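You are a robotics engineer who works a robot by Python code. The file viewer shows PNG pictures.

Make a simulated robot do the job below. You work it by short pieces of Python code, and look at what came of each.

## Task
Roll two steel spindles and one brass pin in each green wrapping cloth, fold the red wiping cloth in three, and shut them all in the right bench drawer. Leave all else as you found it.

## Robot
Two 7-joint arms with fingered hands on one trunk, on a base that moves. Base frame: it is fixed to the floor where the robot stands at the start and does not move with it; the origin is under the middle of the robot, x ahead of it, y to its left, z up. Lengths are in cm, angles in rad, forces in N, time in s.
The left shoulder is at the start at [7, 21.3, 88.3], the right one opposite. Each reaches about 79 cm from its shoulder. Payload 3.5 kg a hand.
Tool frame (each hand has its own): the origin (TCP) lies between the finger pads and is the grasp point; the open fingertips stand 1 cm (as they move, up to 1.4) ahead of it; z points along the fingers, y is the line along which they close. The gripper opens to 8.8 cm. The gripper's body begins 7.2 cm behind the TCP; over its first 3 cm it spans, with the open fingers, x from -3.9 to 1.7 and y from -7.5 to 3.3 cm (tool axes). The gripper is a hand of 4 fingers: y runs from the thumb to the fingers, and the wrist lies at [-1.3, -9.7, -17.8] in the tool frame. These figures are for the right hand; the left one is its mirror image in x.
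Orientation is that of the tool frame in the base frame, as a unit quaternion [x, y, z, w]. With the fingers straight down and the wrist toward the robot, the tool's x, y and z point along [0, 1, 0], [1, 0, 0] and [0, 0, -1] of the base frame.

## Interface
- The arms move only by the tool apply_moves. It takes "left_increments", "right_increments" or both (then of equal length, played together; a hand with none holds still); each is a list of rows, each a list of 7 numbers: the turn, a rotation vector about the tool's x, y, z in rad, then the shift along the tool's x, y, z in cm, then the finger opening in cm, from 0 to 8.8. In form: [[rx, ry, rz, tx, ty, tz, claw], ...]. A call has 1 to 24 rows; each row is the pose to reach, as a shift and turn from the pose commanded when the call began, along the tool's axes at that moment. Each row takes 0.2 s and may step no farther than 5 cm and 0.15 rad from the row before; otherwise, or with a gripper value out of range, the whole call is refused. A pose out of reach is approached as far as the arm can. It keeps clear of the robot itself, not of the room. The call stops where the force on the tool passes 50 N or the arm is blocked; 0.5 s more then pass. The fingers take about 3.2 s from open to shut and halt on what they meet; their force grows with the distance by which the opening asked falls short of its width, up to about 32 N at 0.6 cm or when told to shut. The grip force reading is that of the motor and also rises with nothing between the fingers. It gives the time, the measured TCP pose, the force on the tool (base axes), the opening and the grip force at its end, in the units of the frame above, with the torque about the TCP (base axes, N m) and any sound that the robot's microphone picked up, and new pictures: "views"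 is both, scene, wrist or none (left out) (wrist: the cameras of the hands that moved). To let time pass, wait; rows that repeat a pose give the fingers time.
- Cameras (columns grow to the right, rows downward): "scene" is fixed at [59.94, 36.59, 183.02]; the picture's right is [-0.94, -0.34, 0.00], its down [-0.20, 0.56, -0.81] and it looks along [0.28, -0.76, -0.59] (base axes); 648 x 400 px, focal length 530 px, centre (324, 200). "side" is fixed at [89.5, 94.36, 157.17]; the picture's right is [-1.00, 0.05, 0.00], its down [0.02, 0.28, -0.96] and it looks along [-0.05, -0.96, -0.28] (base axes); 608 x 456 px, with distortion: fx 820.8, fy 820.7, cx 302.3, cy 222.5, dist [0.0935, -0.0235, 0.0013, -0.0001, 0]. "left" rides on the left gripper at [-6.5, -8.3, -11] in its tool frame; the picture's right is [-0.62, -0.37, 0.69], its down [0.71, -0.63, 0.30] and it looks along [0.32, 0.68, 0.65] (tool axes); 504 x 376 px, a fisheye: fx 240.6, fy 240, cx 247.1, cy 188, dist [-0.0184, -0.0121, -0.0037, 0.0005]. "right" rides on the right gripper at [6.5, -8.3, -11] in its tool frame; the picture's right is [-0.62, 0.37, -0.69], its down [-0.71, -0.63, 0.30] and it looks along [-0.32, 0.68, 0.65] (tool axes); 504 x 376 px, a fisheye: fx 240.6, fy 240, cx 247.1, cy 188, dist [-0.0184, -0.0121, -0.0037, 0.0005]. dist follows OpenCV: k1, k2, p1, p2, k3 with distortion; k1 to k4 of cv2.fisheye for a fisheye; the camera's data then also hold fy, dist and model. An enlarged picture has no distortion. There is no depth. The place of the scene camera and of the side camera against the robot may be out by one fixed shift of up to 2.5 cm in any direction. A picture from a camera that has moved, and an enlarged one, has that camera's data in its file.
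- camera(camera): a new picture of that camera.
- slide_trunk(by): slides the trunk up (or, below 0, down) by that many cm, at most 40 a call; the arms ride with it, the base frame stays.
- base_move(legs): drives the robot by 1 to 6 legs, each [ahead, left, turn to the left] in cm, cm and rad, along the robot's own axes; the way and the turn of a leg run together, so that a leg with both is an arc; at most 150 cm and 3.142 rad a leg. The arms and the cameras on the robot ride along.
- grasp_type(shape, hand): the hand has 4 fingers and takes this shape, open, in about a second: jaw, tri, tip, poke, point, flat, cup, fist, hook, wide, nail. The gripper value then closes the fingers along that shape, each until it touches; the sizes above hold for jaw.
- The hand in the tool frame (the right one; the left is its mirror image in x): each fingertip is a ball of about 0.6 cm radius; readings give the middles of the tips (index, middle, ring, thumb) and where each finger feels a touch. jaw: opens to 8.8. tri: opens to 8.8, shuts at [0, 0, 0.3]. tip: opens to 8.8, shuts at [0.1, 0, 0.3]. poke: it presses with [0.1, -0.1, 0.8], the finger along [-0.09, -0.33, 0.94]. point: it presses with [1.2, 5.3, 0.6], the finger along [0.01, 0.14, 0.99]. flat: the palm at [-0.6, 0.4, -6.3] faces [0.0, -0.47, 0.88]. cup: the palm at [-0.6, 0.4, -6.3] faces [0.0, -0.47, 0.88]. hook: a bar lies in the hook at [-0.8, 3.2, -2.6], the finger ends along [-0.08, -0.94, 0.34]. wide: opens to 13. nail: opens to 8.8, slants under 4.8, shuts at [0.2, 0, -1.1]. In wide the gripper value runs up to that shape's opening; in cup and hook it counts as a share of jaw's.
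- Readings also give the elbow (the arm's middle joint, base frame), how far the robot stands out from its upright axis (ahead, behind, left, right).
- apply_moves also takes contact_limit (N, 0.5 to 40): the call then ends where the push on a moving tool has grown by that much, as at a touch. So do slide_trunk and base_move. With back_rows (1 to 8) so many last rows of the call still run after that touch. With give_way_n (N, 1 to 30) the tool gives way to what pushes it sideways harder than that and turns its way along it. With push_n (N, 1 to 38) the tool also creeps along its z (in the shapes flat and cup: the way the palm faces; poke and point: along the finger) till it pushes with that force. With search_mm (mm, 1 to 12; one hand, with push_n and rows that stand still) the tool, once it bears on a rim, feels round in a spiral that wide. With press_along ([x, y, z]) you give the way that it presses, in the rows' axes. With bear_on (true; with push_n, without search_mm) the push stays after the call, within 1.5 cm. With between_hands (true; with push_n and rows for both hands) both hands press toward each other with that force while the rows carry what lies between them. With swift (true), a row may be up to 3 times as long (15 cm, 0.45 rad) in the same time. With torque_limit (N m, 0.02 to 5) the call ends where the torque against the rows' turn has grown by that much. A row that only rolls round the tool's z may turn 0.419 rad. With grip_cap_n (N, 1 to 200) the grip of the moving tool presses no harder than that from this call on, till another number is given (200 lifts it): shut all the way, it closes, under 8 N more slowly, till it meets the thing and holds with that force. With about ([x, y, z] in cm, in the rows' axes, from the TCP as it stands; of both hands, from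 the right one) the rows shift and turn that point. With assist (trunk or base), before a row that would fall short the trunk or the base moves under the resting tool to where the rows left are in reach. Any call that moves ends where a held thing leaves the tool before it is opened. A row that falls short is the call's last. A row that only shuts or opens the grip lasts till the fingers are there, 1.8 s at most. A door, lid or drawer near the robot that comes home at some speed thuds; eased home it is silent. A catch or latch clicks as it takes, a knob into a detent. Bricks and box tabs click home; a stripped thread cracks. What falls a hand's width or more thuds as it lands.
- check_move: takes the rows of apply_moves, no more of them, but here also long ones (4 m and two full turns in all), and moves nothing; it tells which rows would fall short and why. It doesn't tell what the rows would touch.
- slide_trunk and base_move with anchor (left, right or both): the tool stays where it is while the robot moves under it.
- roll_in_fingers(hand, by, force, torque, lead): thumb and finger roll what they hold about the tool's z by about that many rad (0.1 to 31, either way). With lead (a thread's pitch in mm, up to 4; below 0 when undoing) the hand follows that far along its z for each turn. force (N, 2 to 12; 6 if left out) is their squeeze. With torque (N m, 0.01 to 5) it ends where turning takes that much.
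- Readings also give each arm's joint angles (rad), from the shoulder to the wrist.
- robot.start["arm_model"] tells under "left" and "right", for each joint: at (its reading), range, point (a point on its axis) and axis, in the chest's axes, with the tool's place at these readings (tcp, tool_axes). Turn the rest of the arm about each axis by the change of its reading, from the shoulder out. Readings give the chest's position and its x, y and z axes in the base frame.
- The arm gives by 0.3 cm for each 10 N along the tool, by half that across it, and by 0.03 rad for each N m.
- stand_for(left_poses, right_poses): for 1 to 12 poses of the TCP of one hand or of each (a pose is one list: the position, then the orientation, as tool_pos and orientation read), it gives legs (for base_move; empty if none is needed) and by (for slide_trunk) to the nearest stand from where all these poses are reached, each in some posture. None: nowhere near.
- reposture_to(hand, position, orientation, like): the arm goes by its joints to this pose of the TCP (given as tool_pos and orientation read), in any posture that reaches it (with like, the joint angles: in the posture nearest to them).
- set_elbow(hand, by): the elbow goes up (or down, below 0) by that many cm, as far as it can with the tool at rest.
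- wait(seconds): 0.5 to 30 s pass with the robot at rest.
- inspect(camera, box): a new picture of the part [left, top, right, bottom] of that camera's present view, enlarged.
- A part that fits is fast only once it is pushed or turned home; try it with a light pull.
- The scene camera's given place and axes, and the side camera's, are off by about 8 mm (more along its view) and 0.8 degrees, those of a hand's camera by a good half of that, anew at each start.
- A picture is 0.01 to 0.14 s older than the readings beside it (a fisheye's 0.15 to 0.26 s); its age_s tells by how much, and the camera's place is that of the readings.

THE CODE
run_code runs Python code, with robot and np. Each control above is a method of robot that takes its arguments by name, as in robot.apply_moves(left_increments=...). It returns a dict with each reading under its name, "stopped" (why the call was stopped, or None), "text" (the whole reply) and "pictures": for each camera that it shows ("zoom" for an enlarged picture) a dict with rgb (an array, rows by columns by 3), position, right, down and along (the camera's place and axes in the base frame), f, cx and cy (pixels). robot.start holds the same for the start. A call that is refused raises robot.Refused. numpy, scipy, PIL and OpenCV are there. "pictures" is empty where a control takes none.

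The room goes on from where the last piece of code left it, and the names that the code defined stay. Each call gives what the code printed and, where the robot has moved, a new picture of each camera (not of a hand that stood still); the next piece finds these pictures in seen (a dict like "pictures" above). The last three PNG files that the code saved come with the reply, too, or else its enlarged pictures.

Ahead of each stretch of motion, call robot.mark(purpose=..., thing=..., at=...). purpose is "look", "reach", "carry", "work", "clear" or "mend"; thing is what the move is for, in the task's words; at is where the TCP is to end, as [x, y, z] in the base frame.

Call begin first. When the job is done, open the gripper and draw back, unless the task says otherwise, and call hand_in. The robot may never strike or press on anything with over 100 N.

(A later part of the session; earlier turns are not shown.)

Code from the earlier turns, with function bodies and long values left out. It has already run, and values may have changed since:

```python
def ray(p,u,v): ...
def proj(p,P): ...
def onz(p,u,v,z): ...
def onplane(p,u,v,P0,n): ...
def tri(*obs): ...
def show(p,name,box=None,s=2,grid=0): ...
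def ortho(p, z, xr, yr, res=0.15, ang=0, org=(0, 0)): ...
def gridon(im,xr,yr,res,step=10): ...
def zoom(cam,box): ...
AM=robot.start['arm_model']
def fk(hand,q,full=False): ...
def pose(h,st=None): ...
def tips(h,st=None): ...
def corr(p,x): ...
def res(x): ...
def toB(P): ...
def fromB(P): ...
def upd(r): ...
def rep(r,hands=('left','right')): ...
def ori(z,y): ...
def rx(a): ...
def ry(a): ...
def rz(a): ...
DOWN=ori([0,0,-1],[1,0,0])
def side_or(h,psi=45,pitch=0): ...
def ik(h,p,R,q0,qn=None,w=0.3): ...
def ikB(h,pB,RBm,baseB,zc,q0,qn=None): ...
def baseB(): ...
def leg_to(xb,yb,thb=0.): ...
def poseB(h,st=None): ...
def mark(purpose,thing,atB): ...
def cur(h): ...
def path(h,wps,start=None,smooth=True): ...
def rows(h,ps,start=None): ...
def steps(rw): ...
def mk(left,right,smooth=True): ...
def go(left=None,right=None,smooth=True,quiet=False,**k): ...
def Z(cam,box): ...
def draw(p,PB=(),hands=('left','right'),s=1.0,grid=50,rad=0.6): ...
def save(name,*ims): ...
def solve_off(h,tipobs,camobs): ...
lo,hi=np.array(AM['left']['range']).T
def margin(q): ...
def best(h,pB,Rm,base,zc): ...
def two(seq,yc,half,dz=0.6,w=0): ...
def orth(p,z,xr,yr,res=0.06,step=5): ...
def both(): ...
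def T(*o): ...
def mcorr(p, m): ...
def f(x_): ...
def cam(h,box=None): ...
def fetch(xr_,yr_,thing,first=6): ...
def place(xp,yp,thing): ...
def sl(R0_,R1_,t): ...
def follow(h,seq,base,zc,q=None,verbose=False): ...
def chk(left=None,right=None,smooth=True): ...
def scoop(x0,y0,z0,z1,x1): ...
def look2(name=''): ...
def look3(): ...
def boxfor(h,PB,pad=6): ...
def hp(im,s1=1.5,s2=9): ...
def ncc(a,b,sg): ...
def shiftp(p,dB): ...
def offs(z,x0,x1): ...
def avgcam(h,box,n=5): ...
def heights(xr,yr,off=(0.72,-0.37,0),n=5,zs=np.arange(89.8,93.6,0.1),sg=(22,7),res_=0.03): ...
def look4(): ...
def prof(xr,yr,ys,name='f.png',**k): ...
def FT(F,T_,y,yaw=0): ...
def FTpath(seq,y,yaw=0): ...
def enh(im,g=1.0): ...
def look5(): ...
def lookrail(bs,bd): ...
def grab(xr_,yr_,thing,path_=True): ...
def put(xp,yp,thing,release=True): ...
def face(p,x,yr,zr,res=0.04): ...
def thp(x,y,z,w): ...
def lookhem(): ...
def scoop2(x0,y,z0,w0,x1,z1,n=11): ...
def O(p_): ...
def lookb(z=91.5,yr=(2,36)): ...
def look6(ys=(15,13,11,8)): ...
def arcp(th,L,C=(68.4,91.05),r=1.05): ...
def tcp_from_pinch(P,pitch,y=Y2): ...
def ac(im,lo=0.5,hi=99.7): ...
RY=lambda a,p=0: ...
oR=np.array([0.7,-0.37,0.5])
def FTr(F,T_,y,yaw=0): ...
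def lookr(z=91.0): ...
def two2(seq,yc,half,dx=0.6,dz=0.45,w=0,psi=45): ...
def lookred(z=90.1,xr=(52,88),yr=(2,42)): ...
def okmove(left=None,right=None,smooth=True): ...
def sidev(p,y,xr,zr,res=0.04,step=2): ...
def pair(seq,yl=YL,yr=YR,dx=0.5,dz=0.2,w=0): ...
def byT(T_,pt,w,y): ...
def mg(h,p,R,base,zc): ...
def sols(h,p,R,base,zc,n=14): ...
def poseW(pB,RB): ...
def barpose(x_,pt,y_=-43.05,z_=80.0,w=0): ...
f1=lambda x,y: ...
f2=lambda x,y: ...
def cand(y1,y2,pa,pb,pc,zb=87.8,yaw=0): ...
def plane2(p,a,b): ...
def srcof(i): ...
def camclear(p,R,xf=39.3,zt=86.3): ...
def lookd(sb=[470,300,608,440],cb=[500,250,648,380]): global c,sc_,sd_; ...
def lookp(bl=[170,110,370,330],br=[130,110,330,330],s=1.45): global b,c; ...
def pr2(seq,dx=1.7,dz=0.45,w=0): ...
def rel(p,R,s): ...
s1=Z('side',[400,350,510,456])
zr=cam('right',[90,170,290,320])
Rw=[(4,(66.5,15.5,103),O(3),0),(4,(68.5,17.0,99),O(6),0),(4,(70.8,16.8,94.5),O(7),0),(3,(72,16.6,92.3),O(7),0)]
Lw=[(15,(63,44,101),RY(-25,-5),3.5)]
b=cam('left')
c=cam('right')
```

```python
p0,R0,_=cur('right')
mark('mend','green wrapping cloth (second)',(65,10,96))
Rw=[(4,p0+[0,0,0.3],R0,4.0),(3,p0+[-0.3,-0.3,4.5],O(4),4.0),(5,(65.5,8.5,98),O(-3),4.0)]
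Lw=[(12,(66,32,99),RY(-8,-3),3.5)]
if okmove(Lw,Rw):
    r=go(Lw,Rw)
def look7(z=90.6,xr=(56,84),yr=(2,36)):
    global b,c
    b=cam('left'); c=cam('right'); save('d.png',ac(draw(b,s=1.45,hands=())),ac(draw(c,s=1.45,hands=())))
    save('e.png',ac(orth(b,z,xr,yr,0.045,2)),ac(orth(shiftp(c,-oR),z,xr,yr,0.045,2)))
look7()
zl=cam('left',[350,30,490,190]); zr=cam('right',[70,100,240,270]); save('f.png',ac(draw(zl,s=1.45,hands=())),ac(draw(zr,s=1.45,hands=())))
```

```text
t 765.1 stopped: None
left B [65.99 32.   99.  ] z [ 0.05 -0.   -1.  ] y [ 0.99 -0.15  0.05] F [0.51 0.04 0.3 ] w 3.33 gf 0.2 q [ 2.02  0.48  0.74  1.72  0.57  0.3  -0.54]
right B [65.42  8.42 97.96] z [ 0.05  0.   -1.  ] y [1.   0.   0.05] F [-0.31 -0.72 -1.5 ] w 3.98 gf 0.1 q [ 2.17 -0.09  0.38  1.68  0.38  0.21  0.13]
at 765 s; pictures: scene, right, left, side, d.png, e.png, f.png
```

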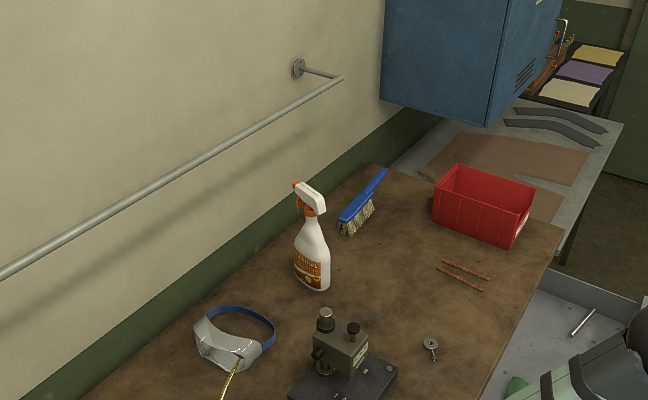

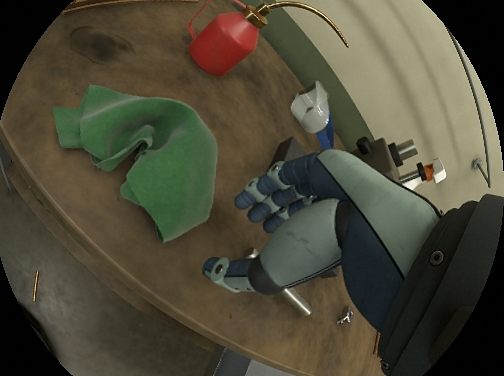

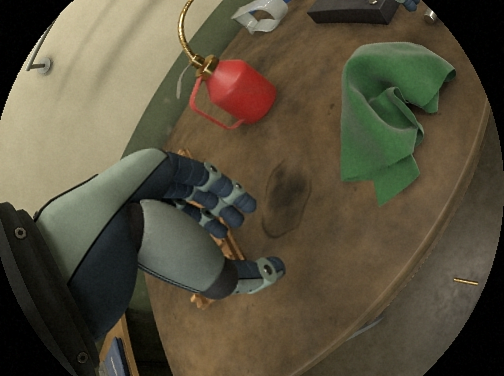

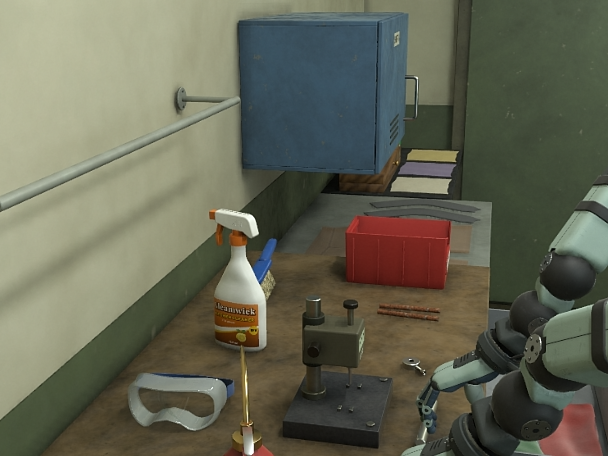

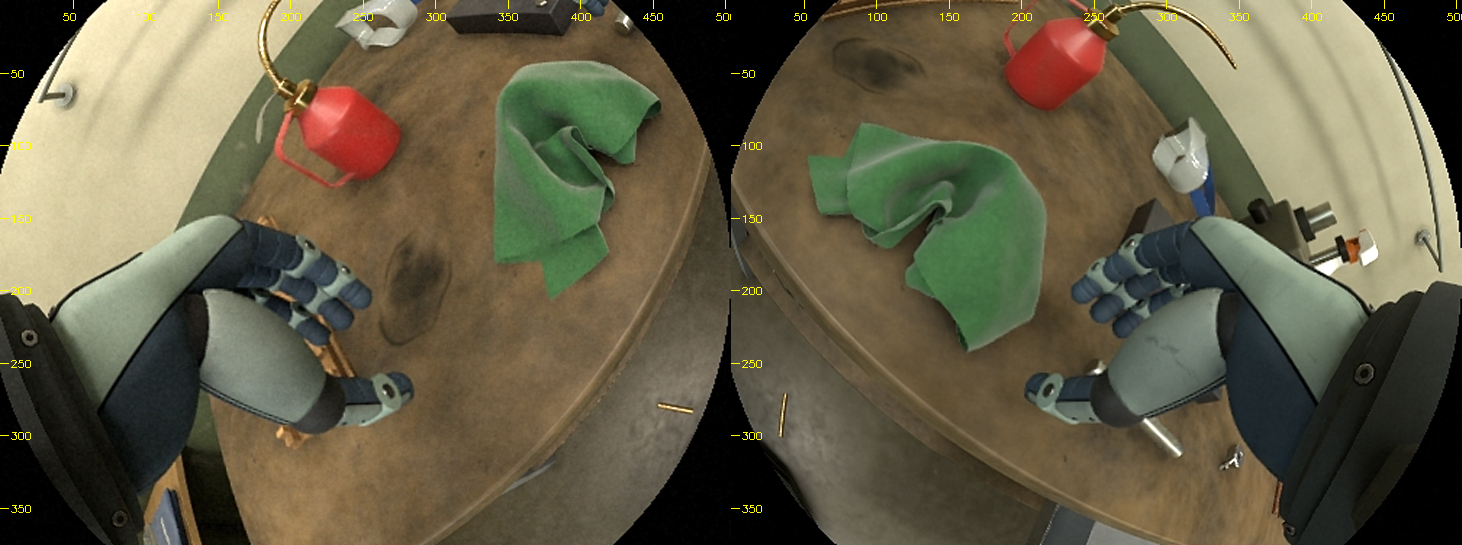

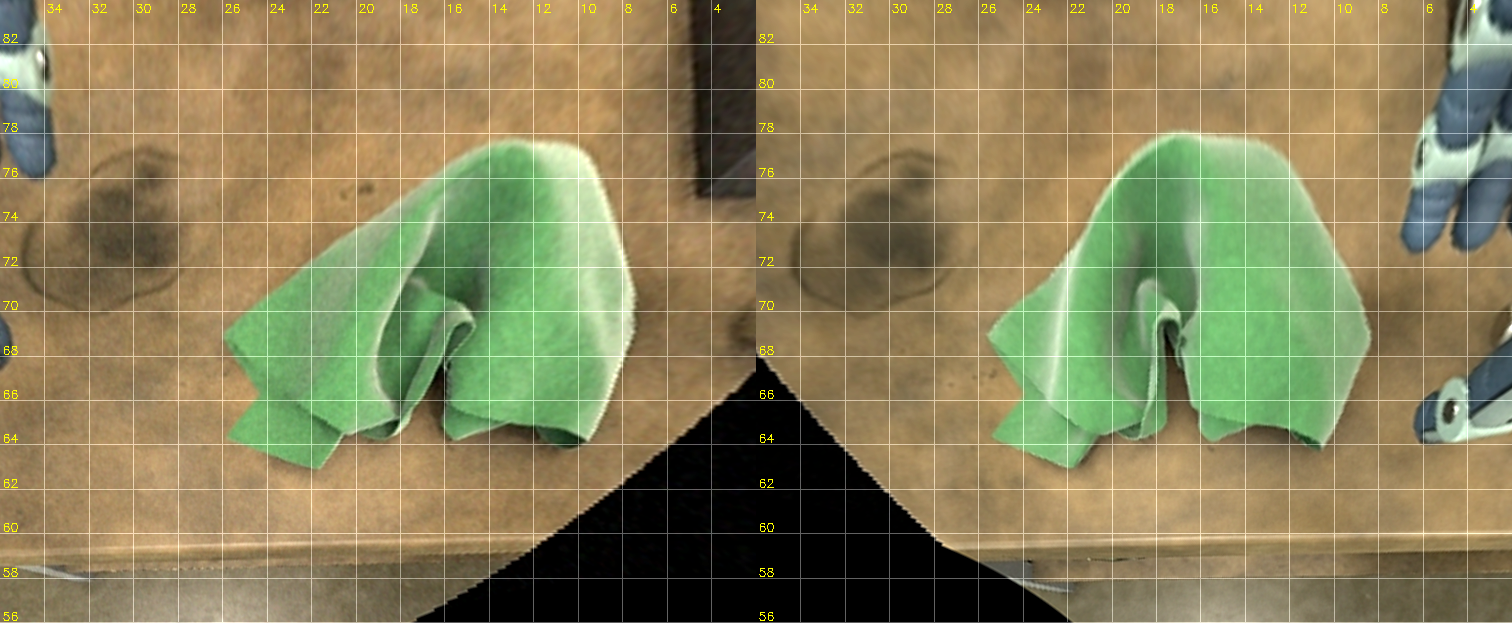

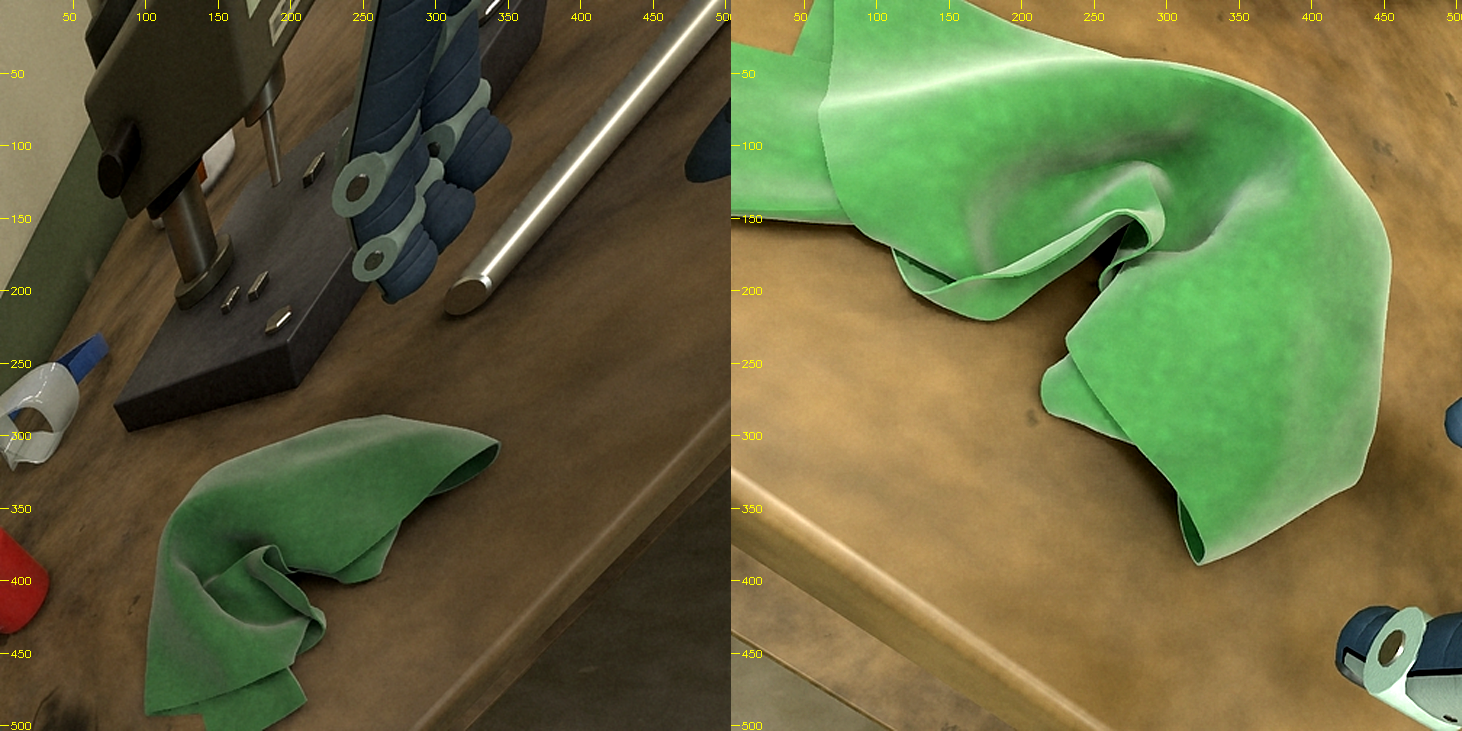

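```python
def FTy(F,T_,yaw,lat=0.0):
    "F,T_: (s,z) along the closing line through point P0; returns pose"
    F=np.array(F,float);T_=np.array(T_,float); d=F-T_; L=np.linalg.norm(d); pitch=np.degrees(np.arctan2(-d[1],d[0]))
    R=rz(yaw)@ry(pitch)@DOWN; m=(F+T_)/2; u=rz(yaw)@np.array([1.,0,0])
    return np.array([P0[0],P0[1],0])+u*m[0]+np.array([0,0,m[1]])-0.25*R[:,2],R,float(np.clip(L-1.25,0,8.8))
def FTyp(seq,yaw):
    out=[]; F0,T0=[np.array(v,float) for v in seq[0][1:]]
    for n,F,T_ in seq[1:]:
        for k in range(1,n+1): out.append((1,)+FTy(F0+(np.array(F)-F0)*k/n,T0+(np.array(T_)-T0)*k/n,yaw))
        F0,T0=np.array(F,float),np.array(T_,float)
    return out
P0=np.array([65.6,24.0])
a1=FTy((0,92.2),(-4.4,92.2),-25)
mark('mend','green wrapping cloth (second)',(63.6,25,91))
Lw=[(4,a1[0]+[0,1.5,2.5],a1[1],a1[2]),(3,)+a1]; Rw=[(7,(62,0,104),O(-8),4.0)]
if okmove(Lw,Rw): r=go(Lw,Rw)
b=cam('left',[180,120,380,330]); save('d.png',ac(draw(b,s=1.6,hands=('left',),PB=[(65.6,24,90.1),(64.3,25.7,90.2)])))
save('e.png',ac(orth(cam('left'),90.3,(58,74),(14,32),0.03,1)))
```

```text
t 767.7 stopped: None
left B [63.69 24.97 92.52] z [ 0.01 -0.   -1.  ] y [ 0.91 -0.42  0.01] F [ 0.89  0.16 -0.1 ] w 3.03 gf 0.0 q [ 1.85  0.36  0.74  1.64  0.39  0.27 -0.76]
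right B [ 62.09   0.06 104.06] z [ 0.14  0.   -0.99] y [ 0.99 -0.    0.14] F [-0.72 -0.73 -1.2 ] w 3.98 gf 0.0 q [2.42 0.12 0.26 2.01 0.28 0.36 0.  ]
at 768 s; pictures: scene, right, left, side, d.png, e.png
```

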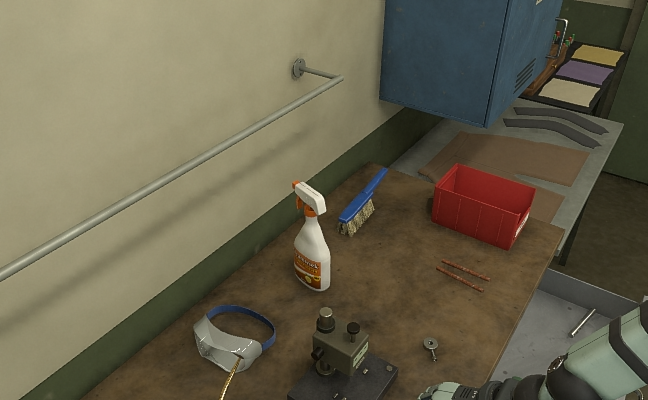

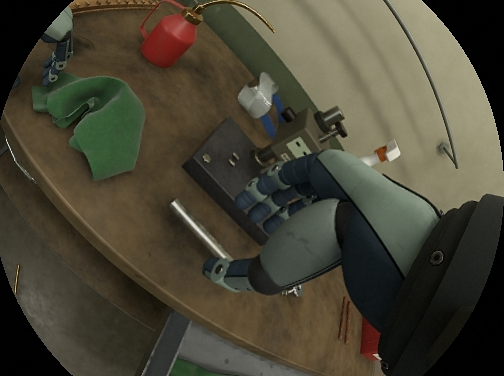

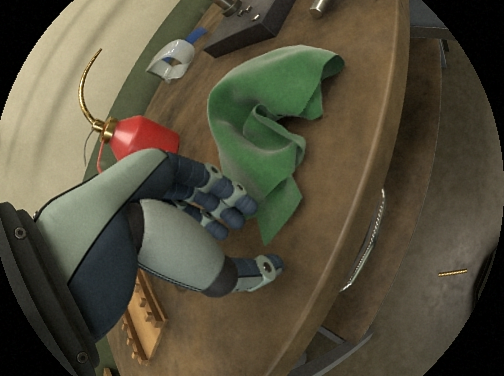

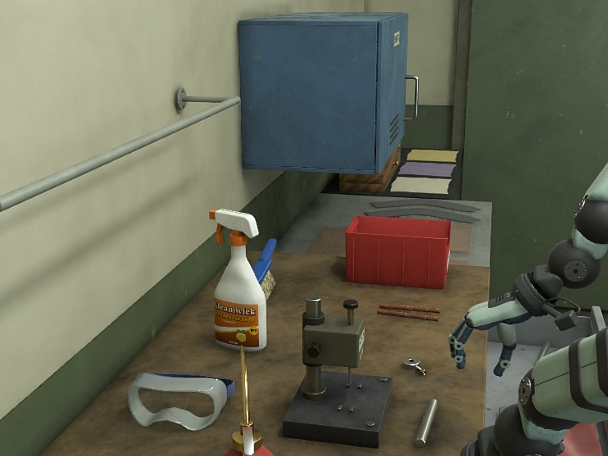

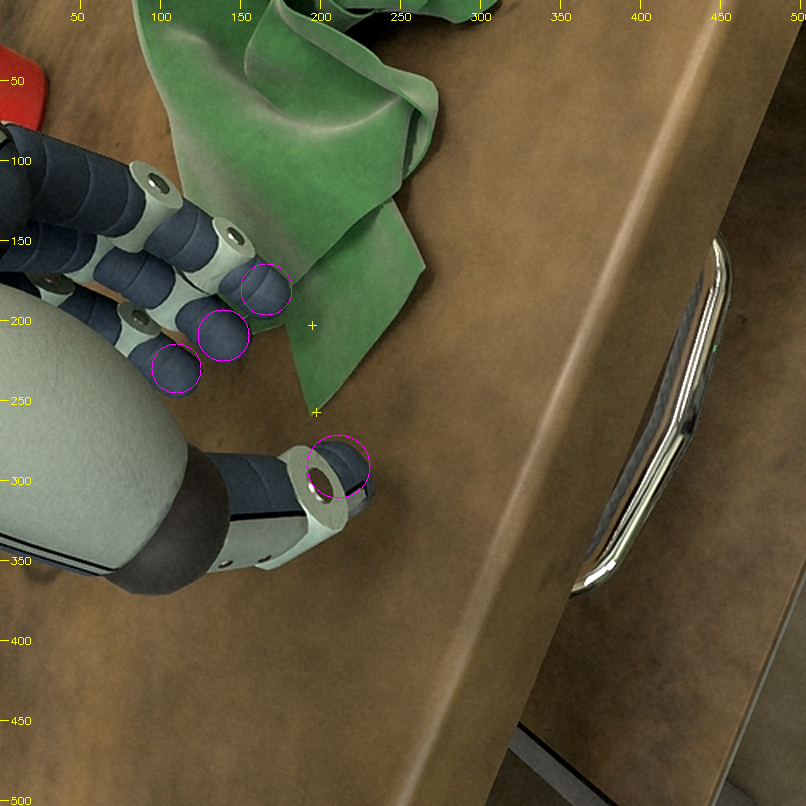

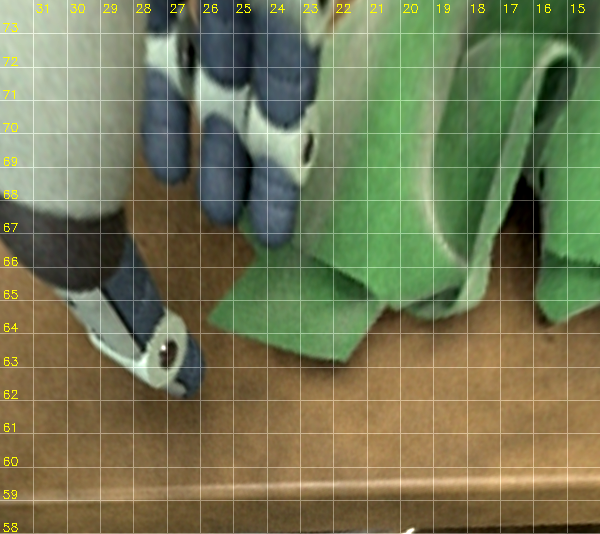

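```python
P0=np.array([65.6,23.8])
r=go([(5,)+FTy((0.1,90.55),(-4.2,90.45),-25)],smooth=False,contact_limit=6)
W=FTyp([(0,(0.1,90.58),(-4.2,90.48)),(8,(0.0,90.62),(-1.25,90.52))],-25)+[(2,None,None,0)]
r=go(W,smooth=False,grip_cap_n=20)
b=cam('left',[180,120,380,330]); save('d.png',ac(draw(b,s=1.4,hands=('left',))),ac(draw(cam('right',[20,40,130,150]),s=1.4,hands=())))
```

```text
t 769.2 stopped: None
left B [63.73 24.58 90.93] z [ 0.02 -0.01 -1.  ] y [ 0.9  -0.43  0.02] F [0.41 0.74 3.4 ] w 3.03 gf 0.0 q [ 1.81  0.35  0.73  1.61  0.34  0.3  -0.78]
left_touch [None, None, None, [-0.27, -2.6, 1.02]]
['left_touch: [-, -, -, [-0.27, -2.6, 1.02]]']
t 772.1 stopped: stopped in row 10 (left hand): the held thing left the tool; the commanded pose is now the measured one
left B [65.17 24.02 90.96] z [ 0.07 -0.04 -1.  ] y [ 0.9  -0.42  0.08] F [1.56 0.35 3.1 ] w 0.0 gf 20.0 q [ 1.78  0.34  0.72  1.58  0.28  0.33 -0.81]
at 773 s; pictures: scene, left, side, d.png
```

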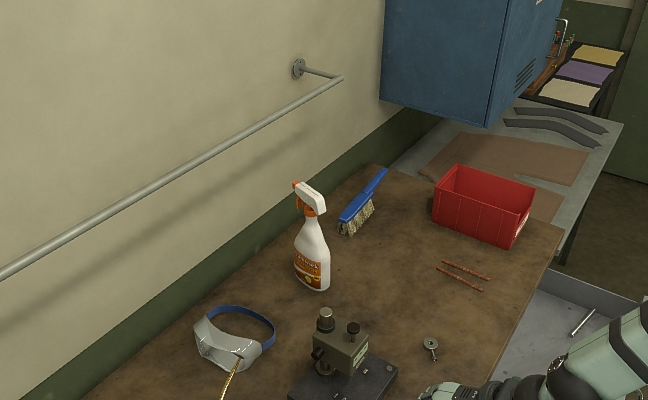

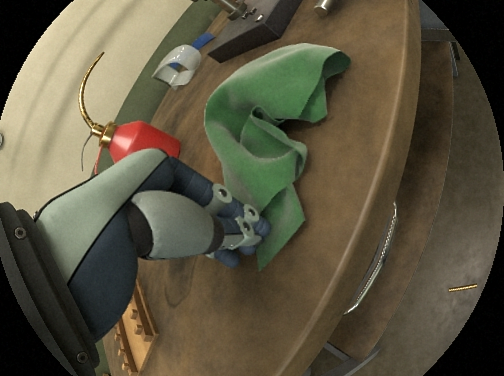

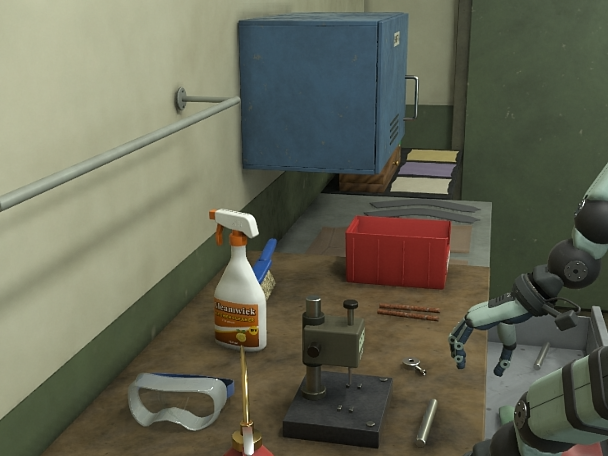

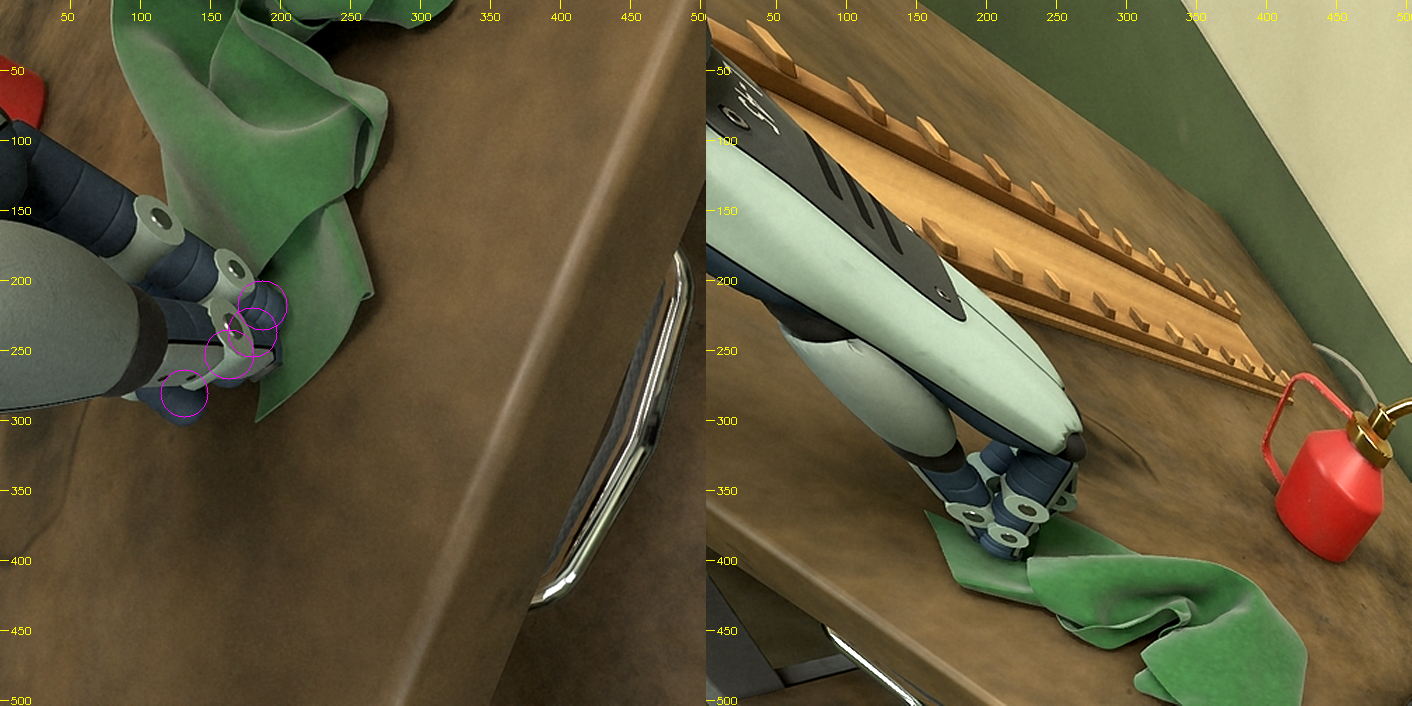

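```python
zl2=cam('left',[235,85,335,200]); zr2=cam('right',[45,80,115,150]); zr1=zr
save('d.png',ac(draw(zl2,s=1.6,hands=(),grid=25)),ac(draw(zr2,s=1.6,hands=(),grid=25)))
save('e.png',ac(draw(zr1,s=1.8,hands=(),grid=25)))
```

```text
at 775 s; pictures: d.png, e.png
```

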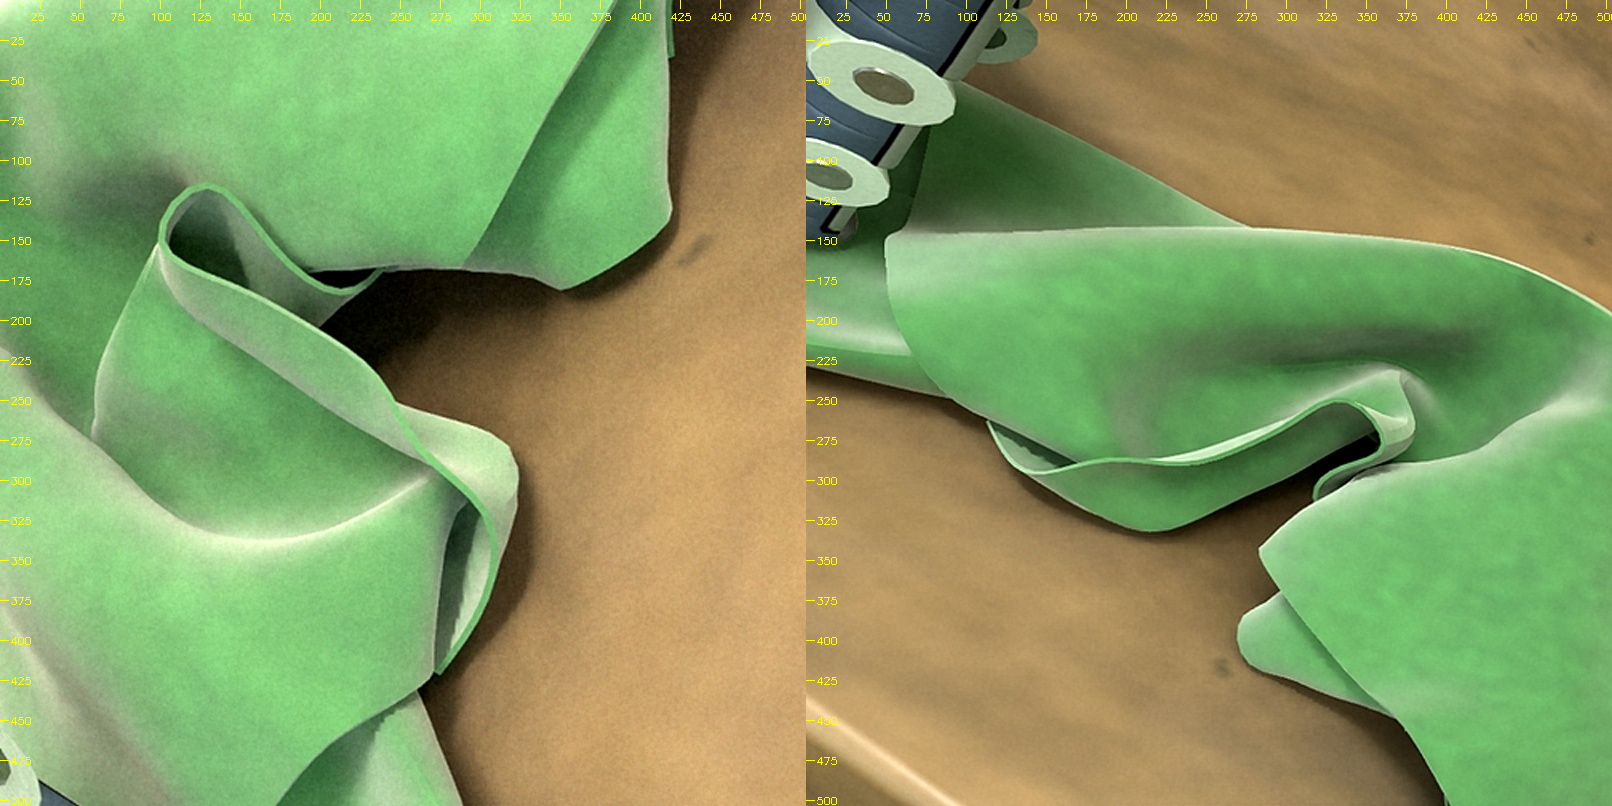

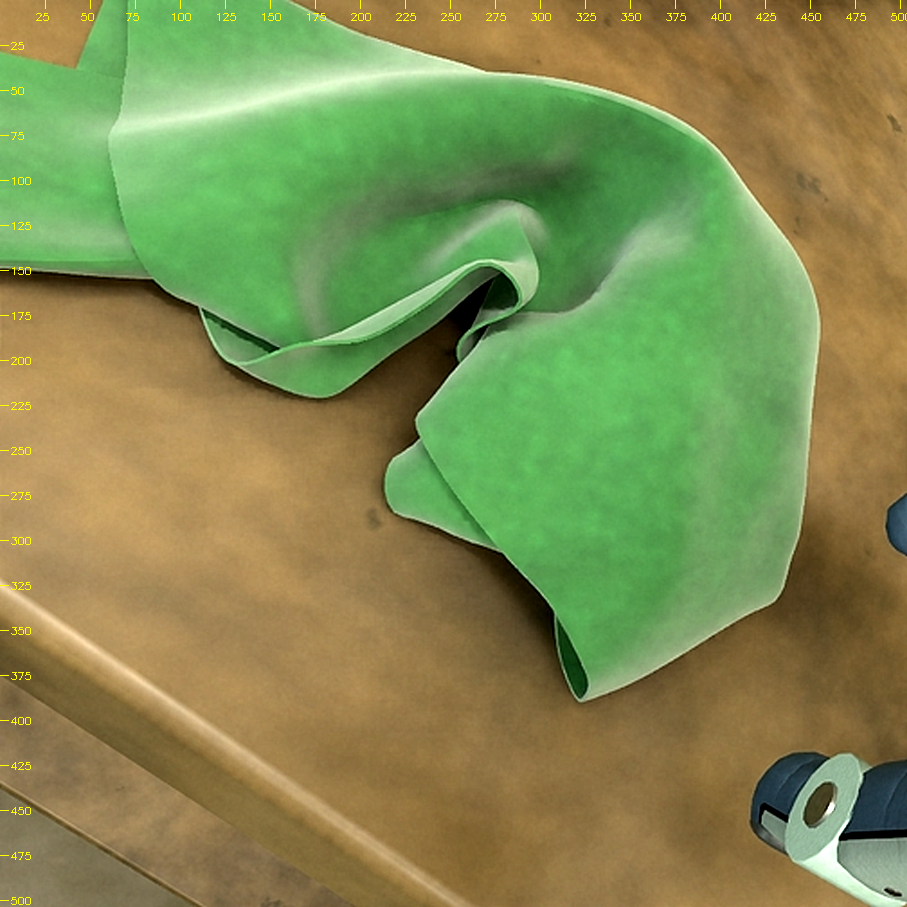

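```python
P0=np.array([64.7,24.2])
a=FTy((2.4,91.5),(0,90.95),-25); a2=FTy((2.4,91.2),(0,90.5),-25)
mark('mend','green wrapping cloth (second)',(71.5,10.8,91.5))
Rw=[(6,(70.5,9,97),O(0),0),(4,(71.7,10.8,92.6),DOWN,0)]
Lw=[(3,)+a,(7,None,None,a[2])]
if okmove(Lw,Rw):
    r=go(Lw,Rw,quiet=True)
    r=go([(4,)+a2],[(4,(71.7,10.8,91.45),DOWN,0)],smooth=False)
print(toB(tips('left')))
b=cam('left',[180,120,380,330]); save('d.png',ac(draw(b,s=1.4,hands=('left',))),ac(draw(cam('right'),s=1.4,hands=())))
```

```text
t 780.1 stopped: None
left B [65.71 23.72 91.26] z [ 0.25 -0.12 -0.96] y [ 0.87 -0.41  0.28] F [0.29 0.08 3.7 ] w 1.22 gf 0.1 q [ 1.74  0.4   0.67  1.66  0.01  0.54 -0.95]
right B [71.66 10.89 91.46] z [ 0.  0. -1.] y [1.   0.01 0.  ] F [-0.52 -1.09  0.3 ] w 0.0 gf 31.7 q [ 1.83 -0.19  0.31  1.15  0.35 -0.02  0.04]
[[66.6  22.82 91.32]
 [67.27 24.11 91.32]
 [67.7  25.31 91.57]
 [64.73 24.28 90.71]]
at 780 s; pictures: scene, right, left, side, d.png
```

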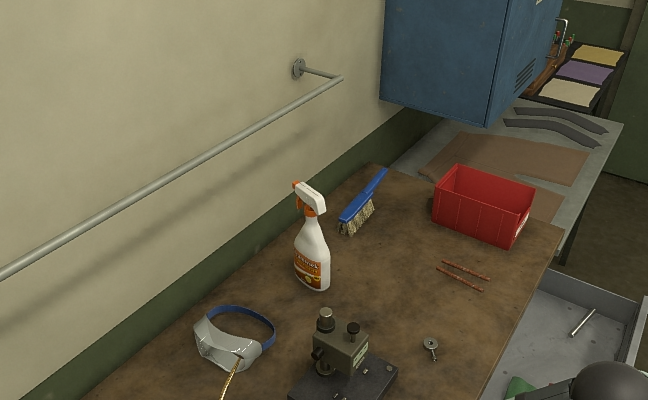

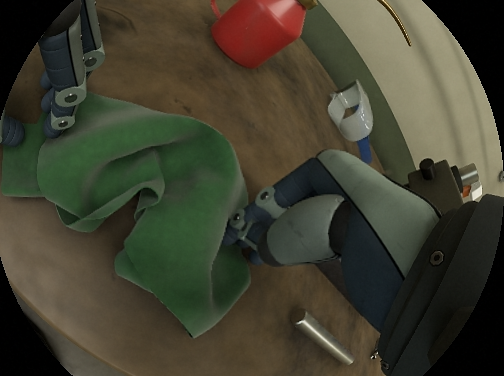

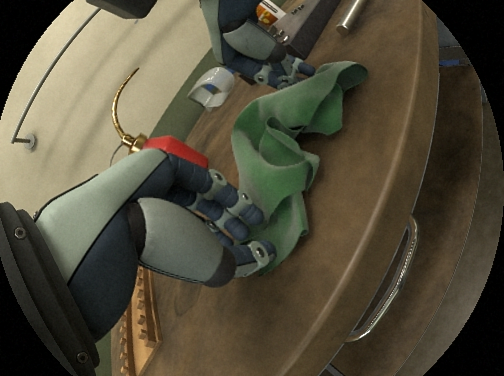

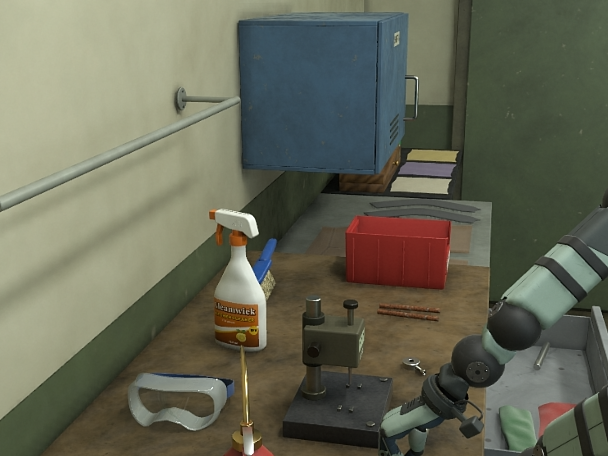

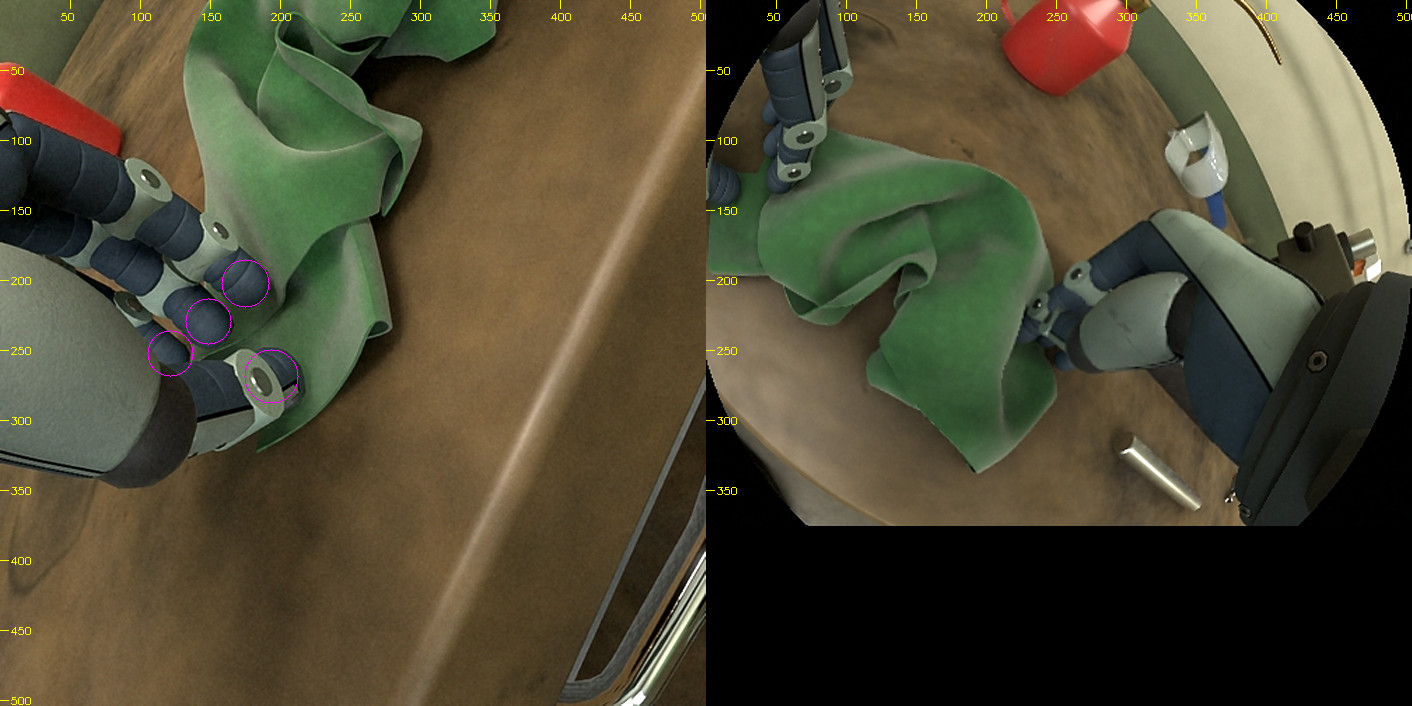

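```python
pl,Rl,wl_=cur('left'); pr,Rr,_=cur('right')
mark('mend','green wrapping cloth (second)',pl+[-2,8,0])
r=go([(1,pl+[0,0,-0.15],Rl,1.15),(9,pl+[-2.0,8,-0.18],Rl,1.15)],[(1,pr+[0,0,-0.15],Rr,0),(9,None,None,0)],smooth=False)
look7(90.3,(56,80),(4,38))
```

```text
t 782.5 stopped: None
left B [63.76 31.56 91.34] z [ 0.25 -0.13 -0.96] y [ 0.87 -0.41  0.28] F [ 2.08 -1.79  6.3 ] w 1.19 gf 0.1 q [ 1.79  0.61  0.53  1.77 -0.17  0.48 -1.13]
right B [71.67 10.89 91.4 ] z [ 0.  0. -1.] y [1. 0. 0.] F [-0.16 -0.88  2.3 ] w 0.0 gf 32.2 q [ 1.83 -0.19  0.31  1.14  0.35 -0.02  0.04]
at 783 s; pictures: scene, left, side, d.png, e.png
```

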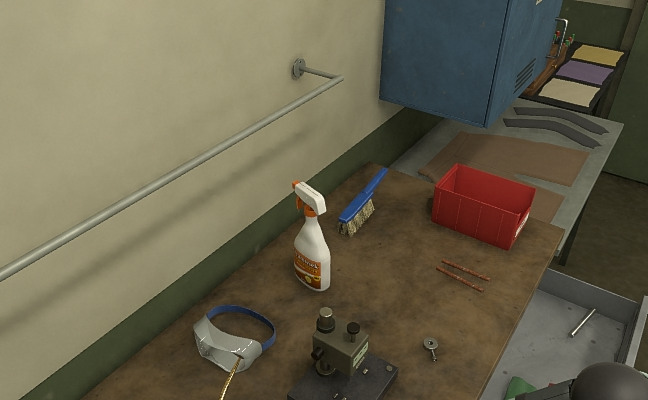

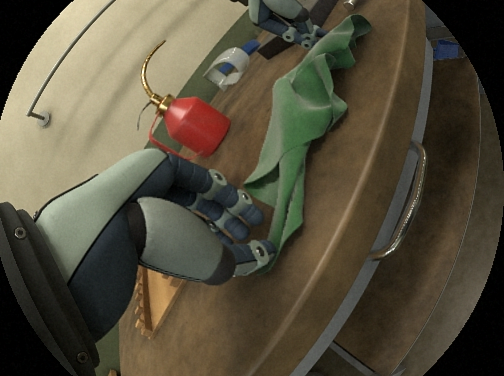

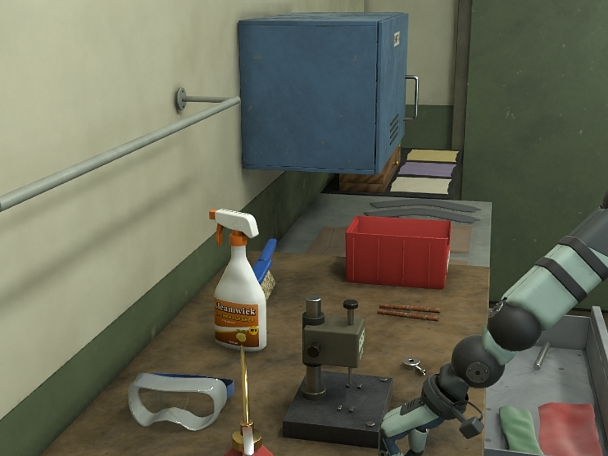

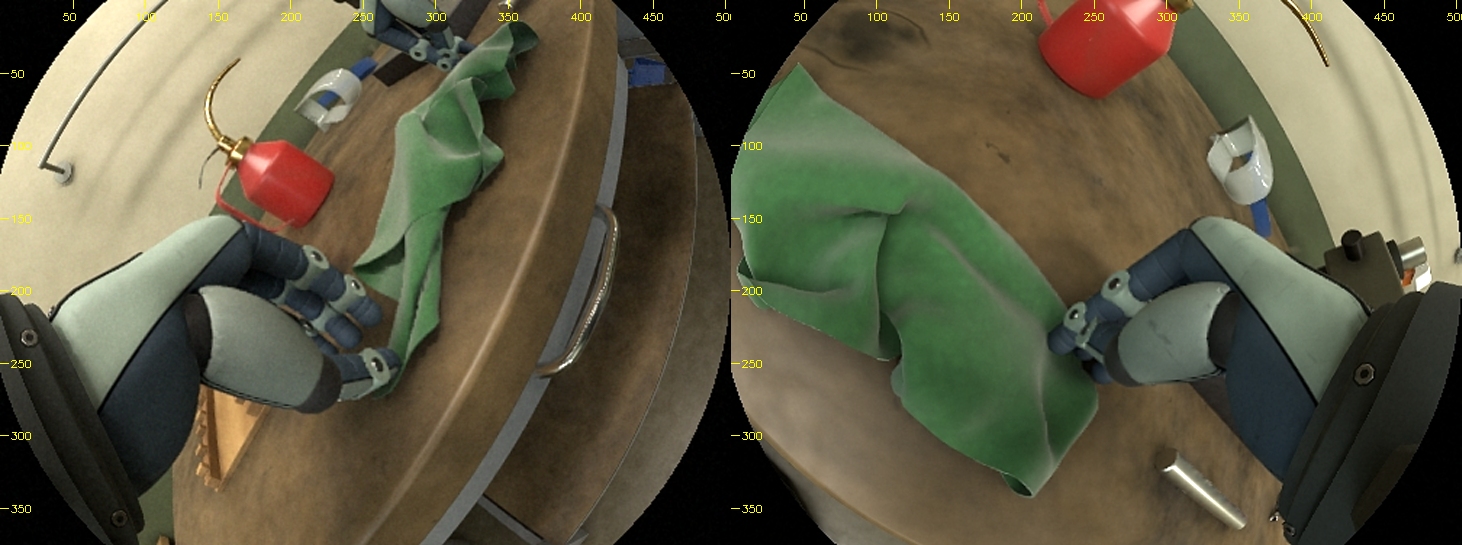

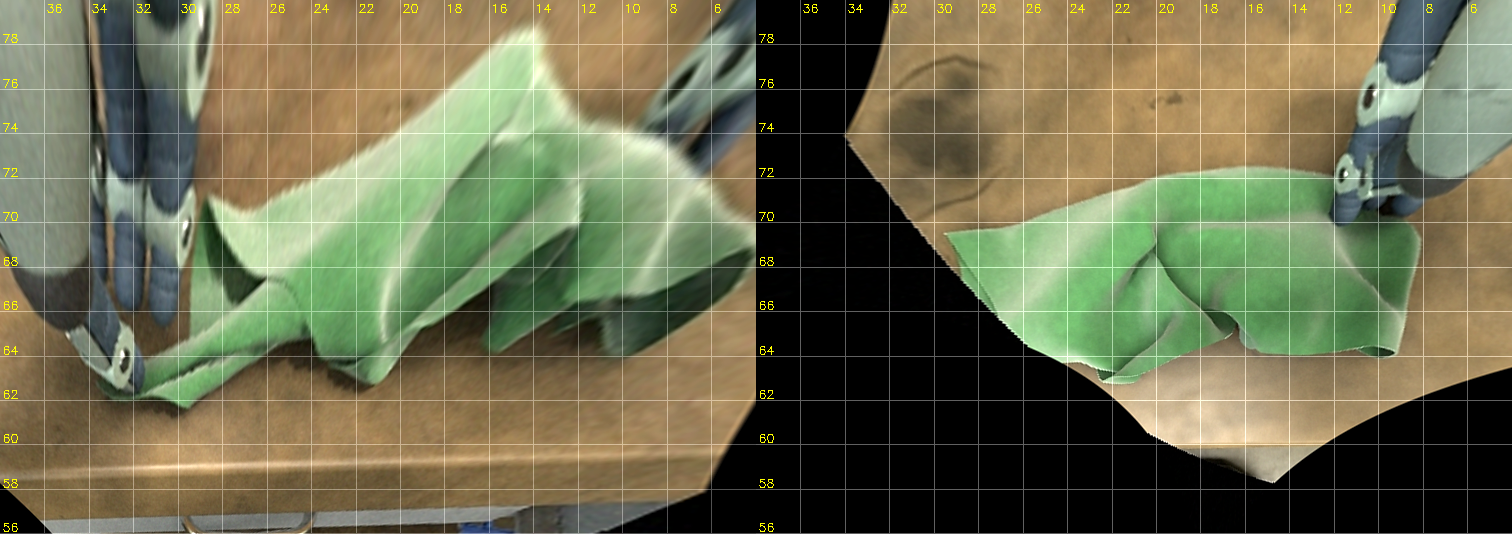

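```python
P0=np.array([63.0,30.9])
a=FTy((2.4,92.3),(-2.4,92.3),-20)
pl,Rl,_=cur('left')
r=go([(2,pl+[0,0,1.2],Rl,1.15),(5,)+a])
b=cam('left',[200,150,340,320]); save('d.png',ac(draw(b,s=1.6,hands=('left',))))
save('e.png',ac(orth(cam('left'),90.4,(57,72),(22,38),0.025,1)))
```

```text
t 785.0 stopped: None
left B [62.96 31.   92.05] z [ 0.    0.01 -1.  ] y [ 0.94 -0.33  0.  ] F [ 0.76 -0.09  0.4 ] w 3.4 gf 0.0 q [ 1.91  0.46  0.61  1.72  0.32  0.3  -0.74]
at 785 s; pictures: scene, left, side, d.png, e.png
```

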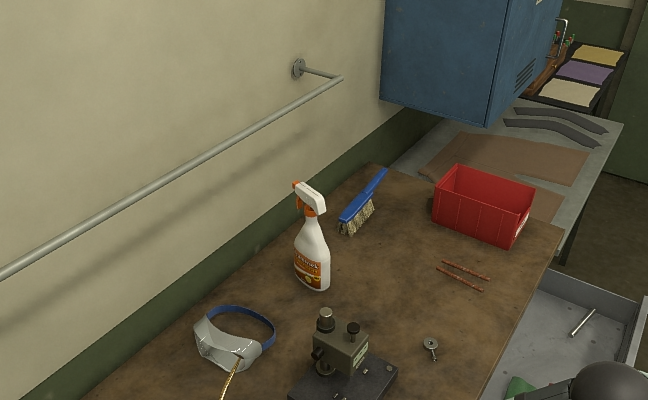

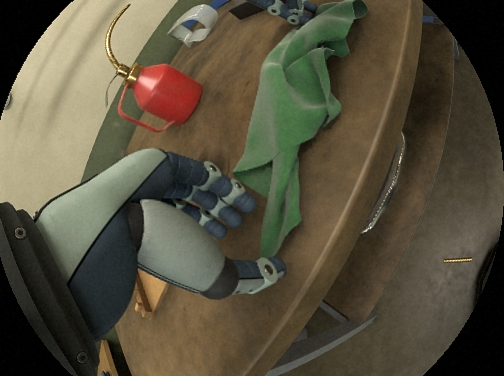

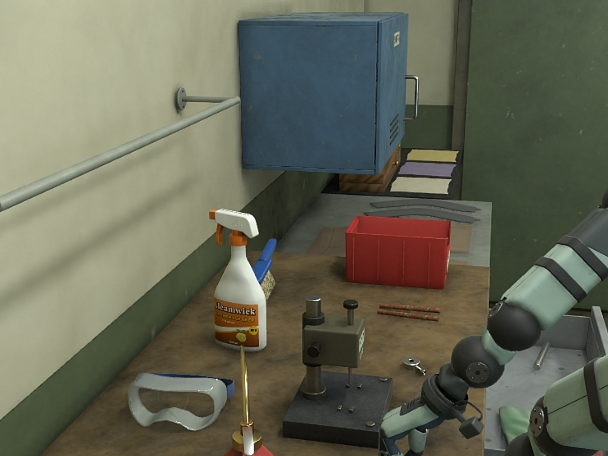

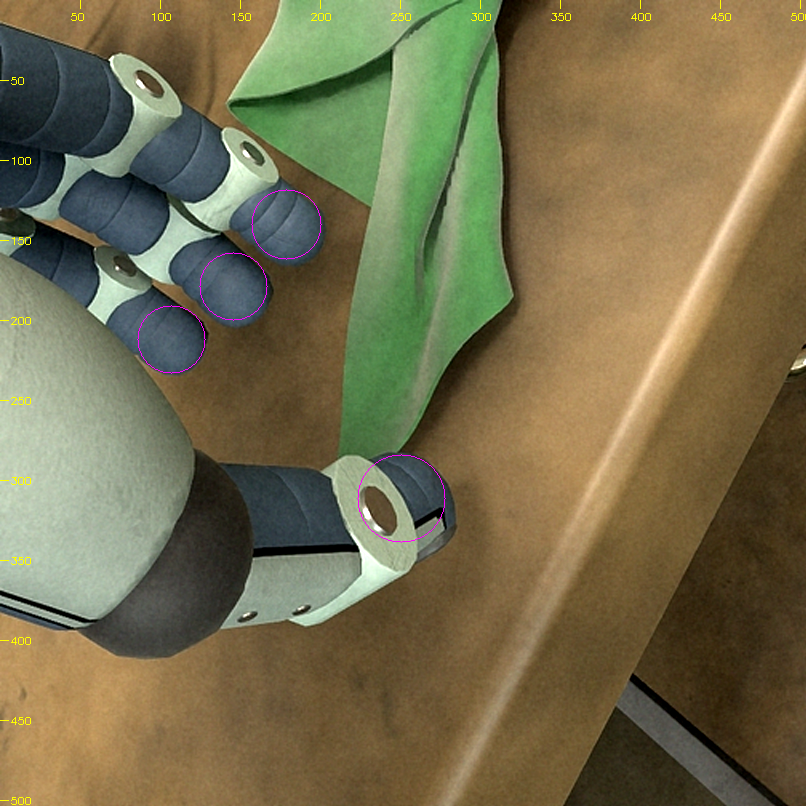

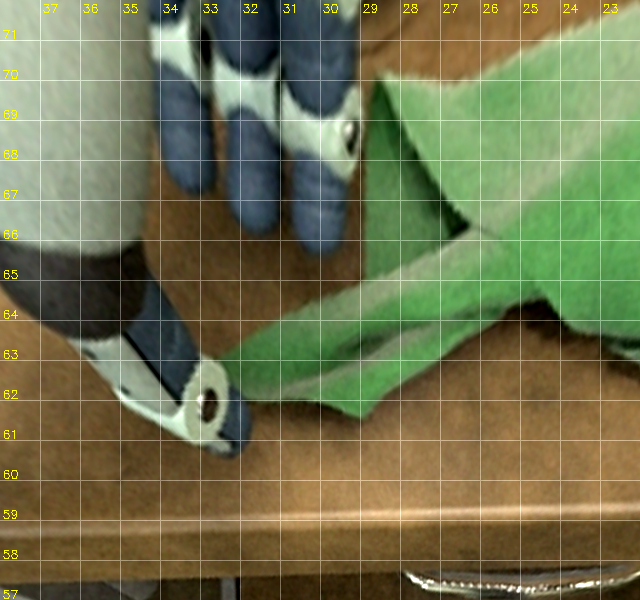

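```python
P0=np.array([63.1,30.5])
r=go([(5,)+FTy((2.35,90.42),(-2.35,90.42),-20)],smooth=False,contact_limit=7)
W=FTyp([(0,(2.35,90.48),(-2.35,90.48)),(9,(0.62,90.52),(-0.62,90.52))],-20)+[(2,None,None,0)]
r=go(W,smooth=False,grip_cap_n=20)
b=cam('left',[200,150,340,320]); save('d.png',ac(draw(b,s=1.4,hands=('left',))))
```

```text
t 786.5 stopped: None
left B [63.21 30.47 90.89] z [-0. -0. -1.] y [ 0.94 -0.34 -0.  ] F [0.16 0.88 4.4 ] w 3.43 gf 0.0 q [ 1.87  0.44  0.61  1.68  0.29  0.29 -0.75]
left_touch [None, None, None, [-0.27, -2.72, 0.93]]
['left_touch: [-, -, -, [-0.27, -2.72, 0.93]]']
t 790.5 stopped: None
left B [63.07 30.41 90.87] z [ 0.  0. -1.] y [ 0.94 -0.34  0.  ] F [1.53 1.17 5.8 ] w 0.34 gf 20.1 q [ 1.87  0.44  0.61  1.69  0.29  0.31 -0.75]
at 791 s; pictures: scene, left, side, d.png
```

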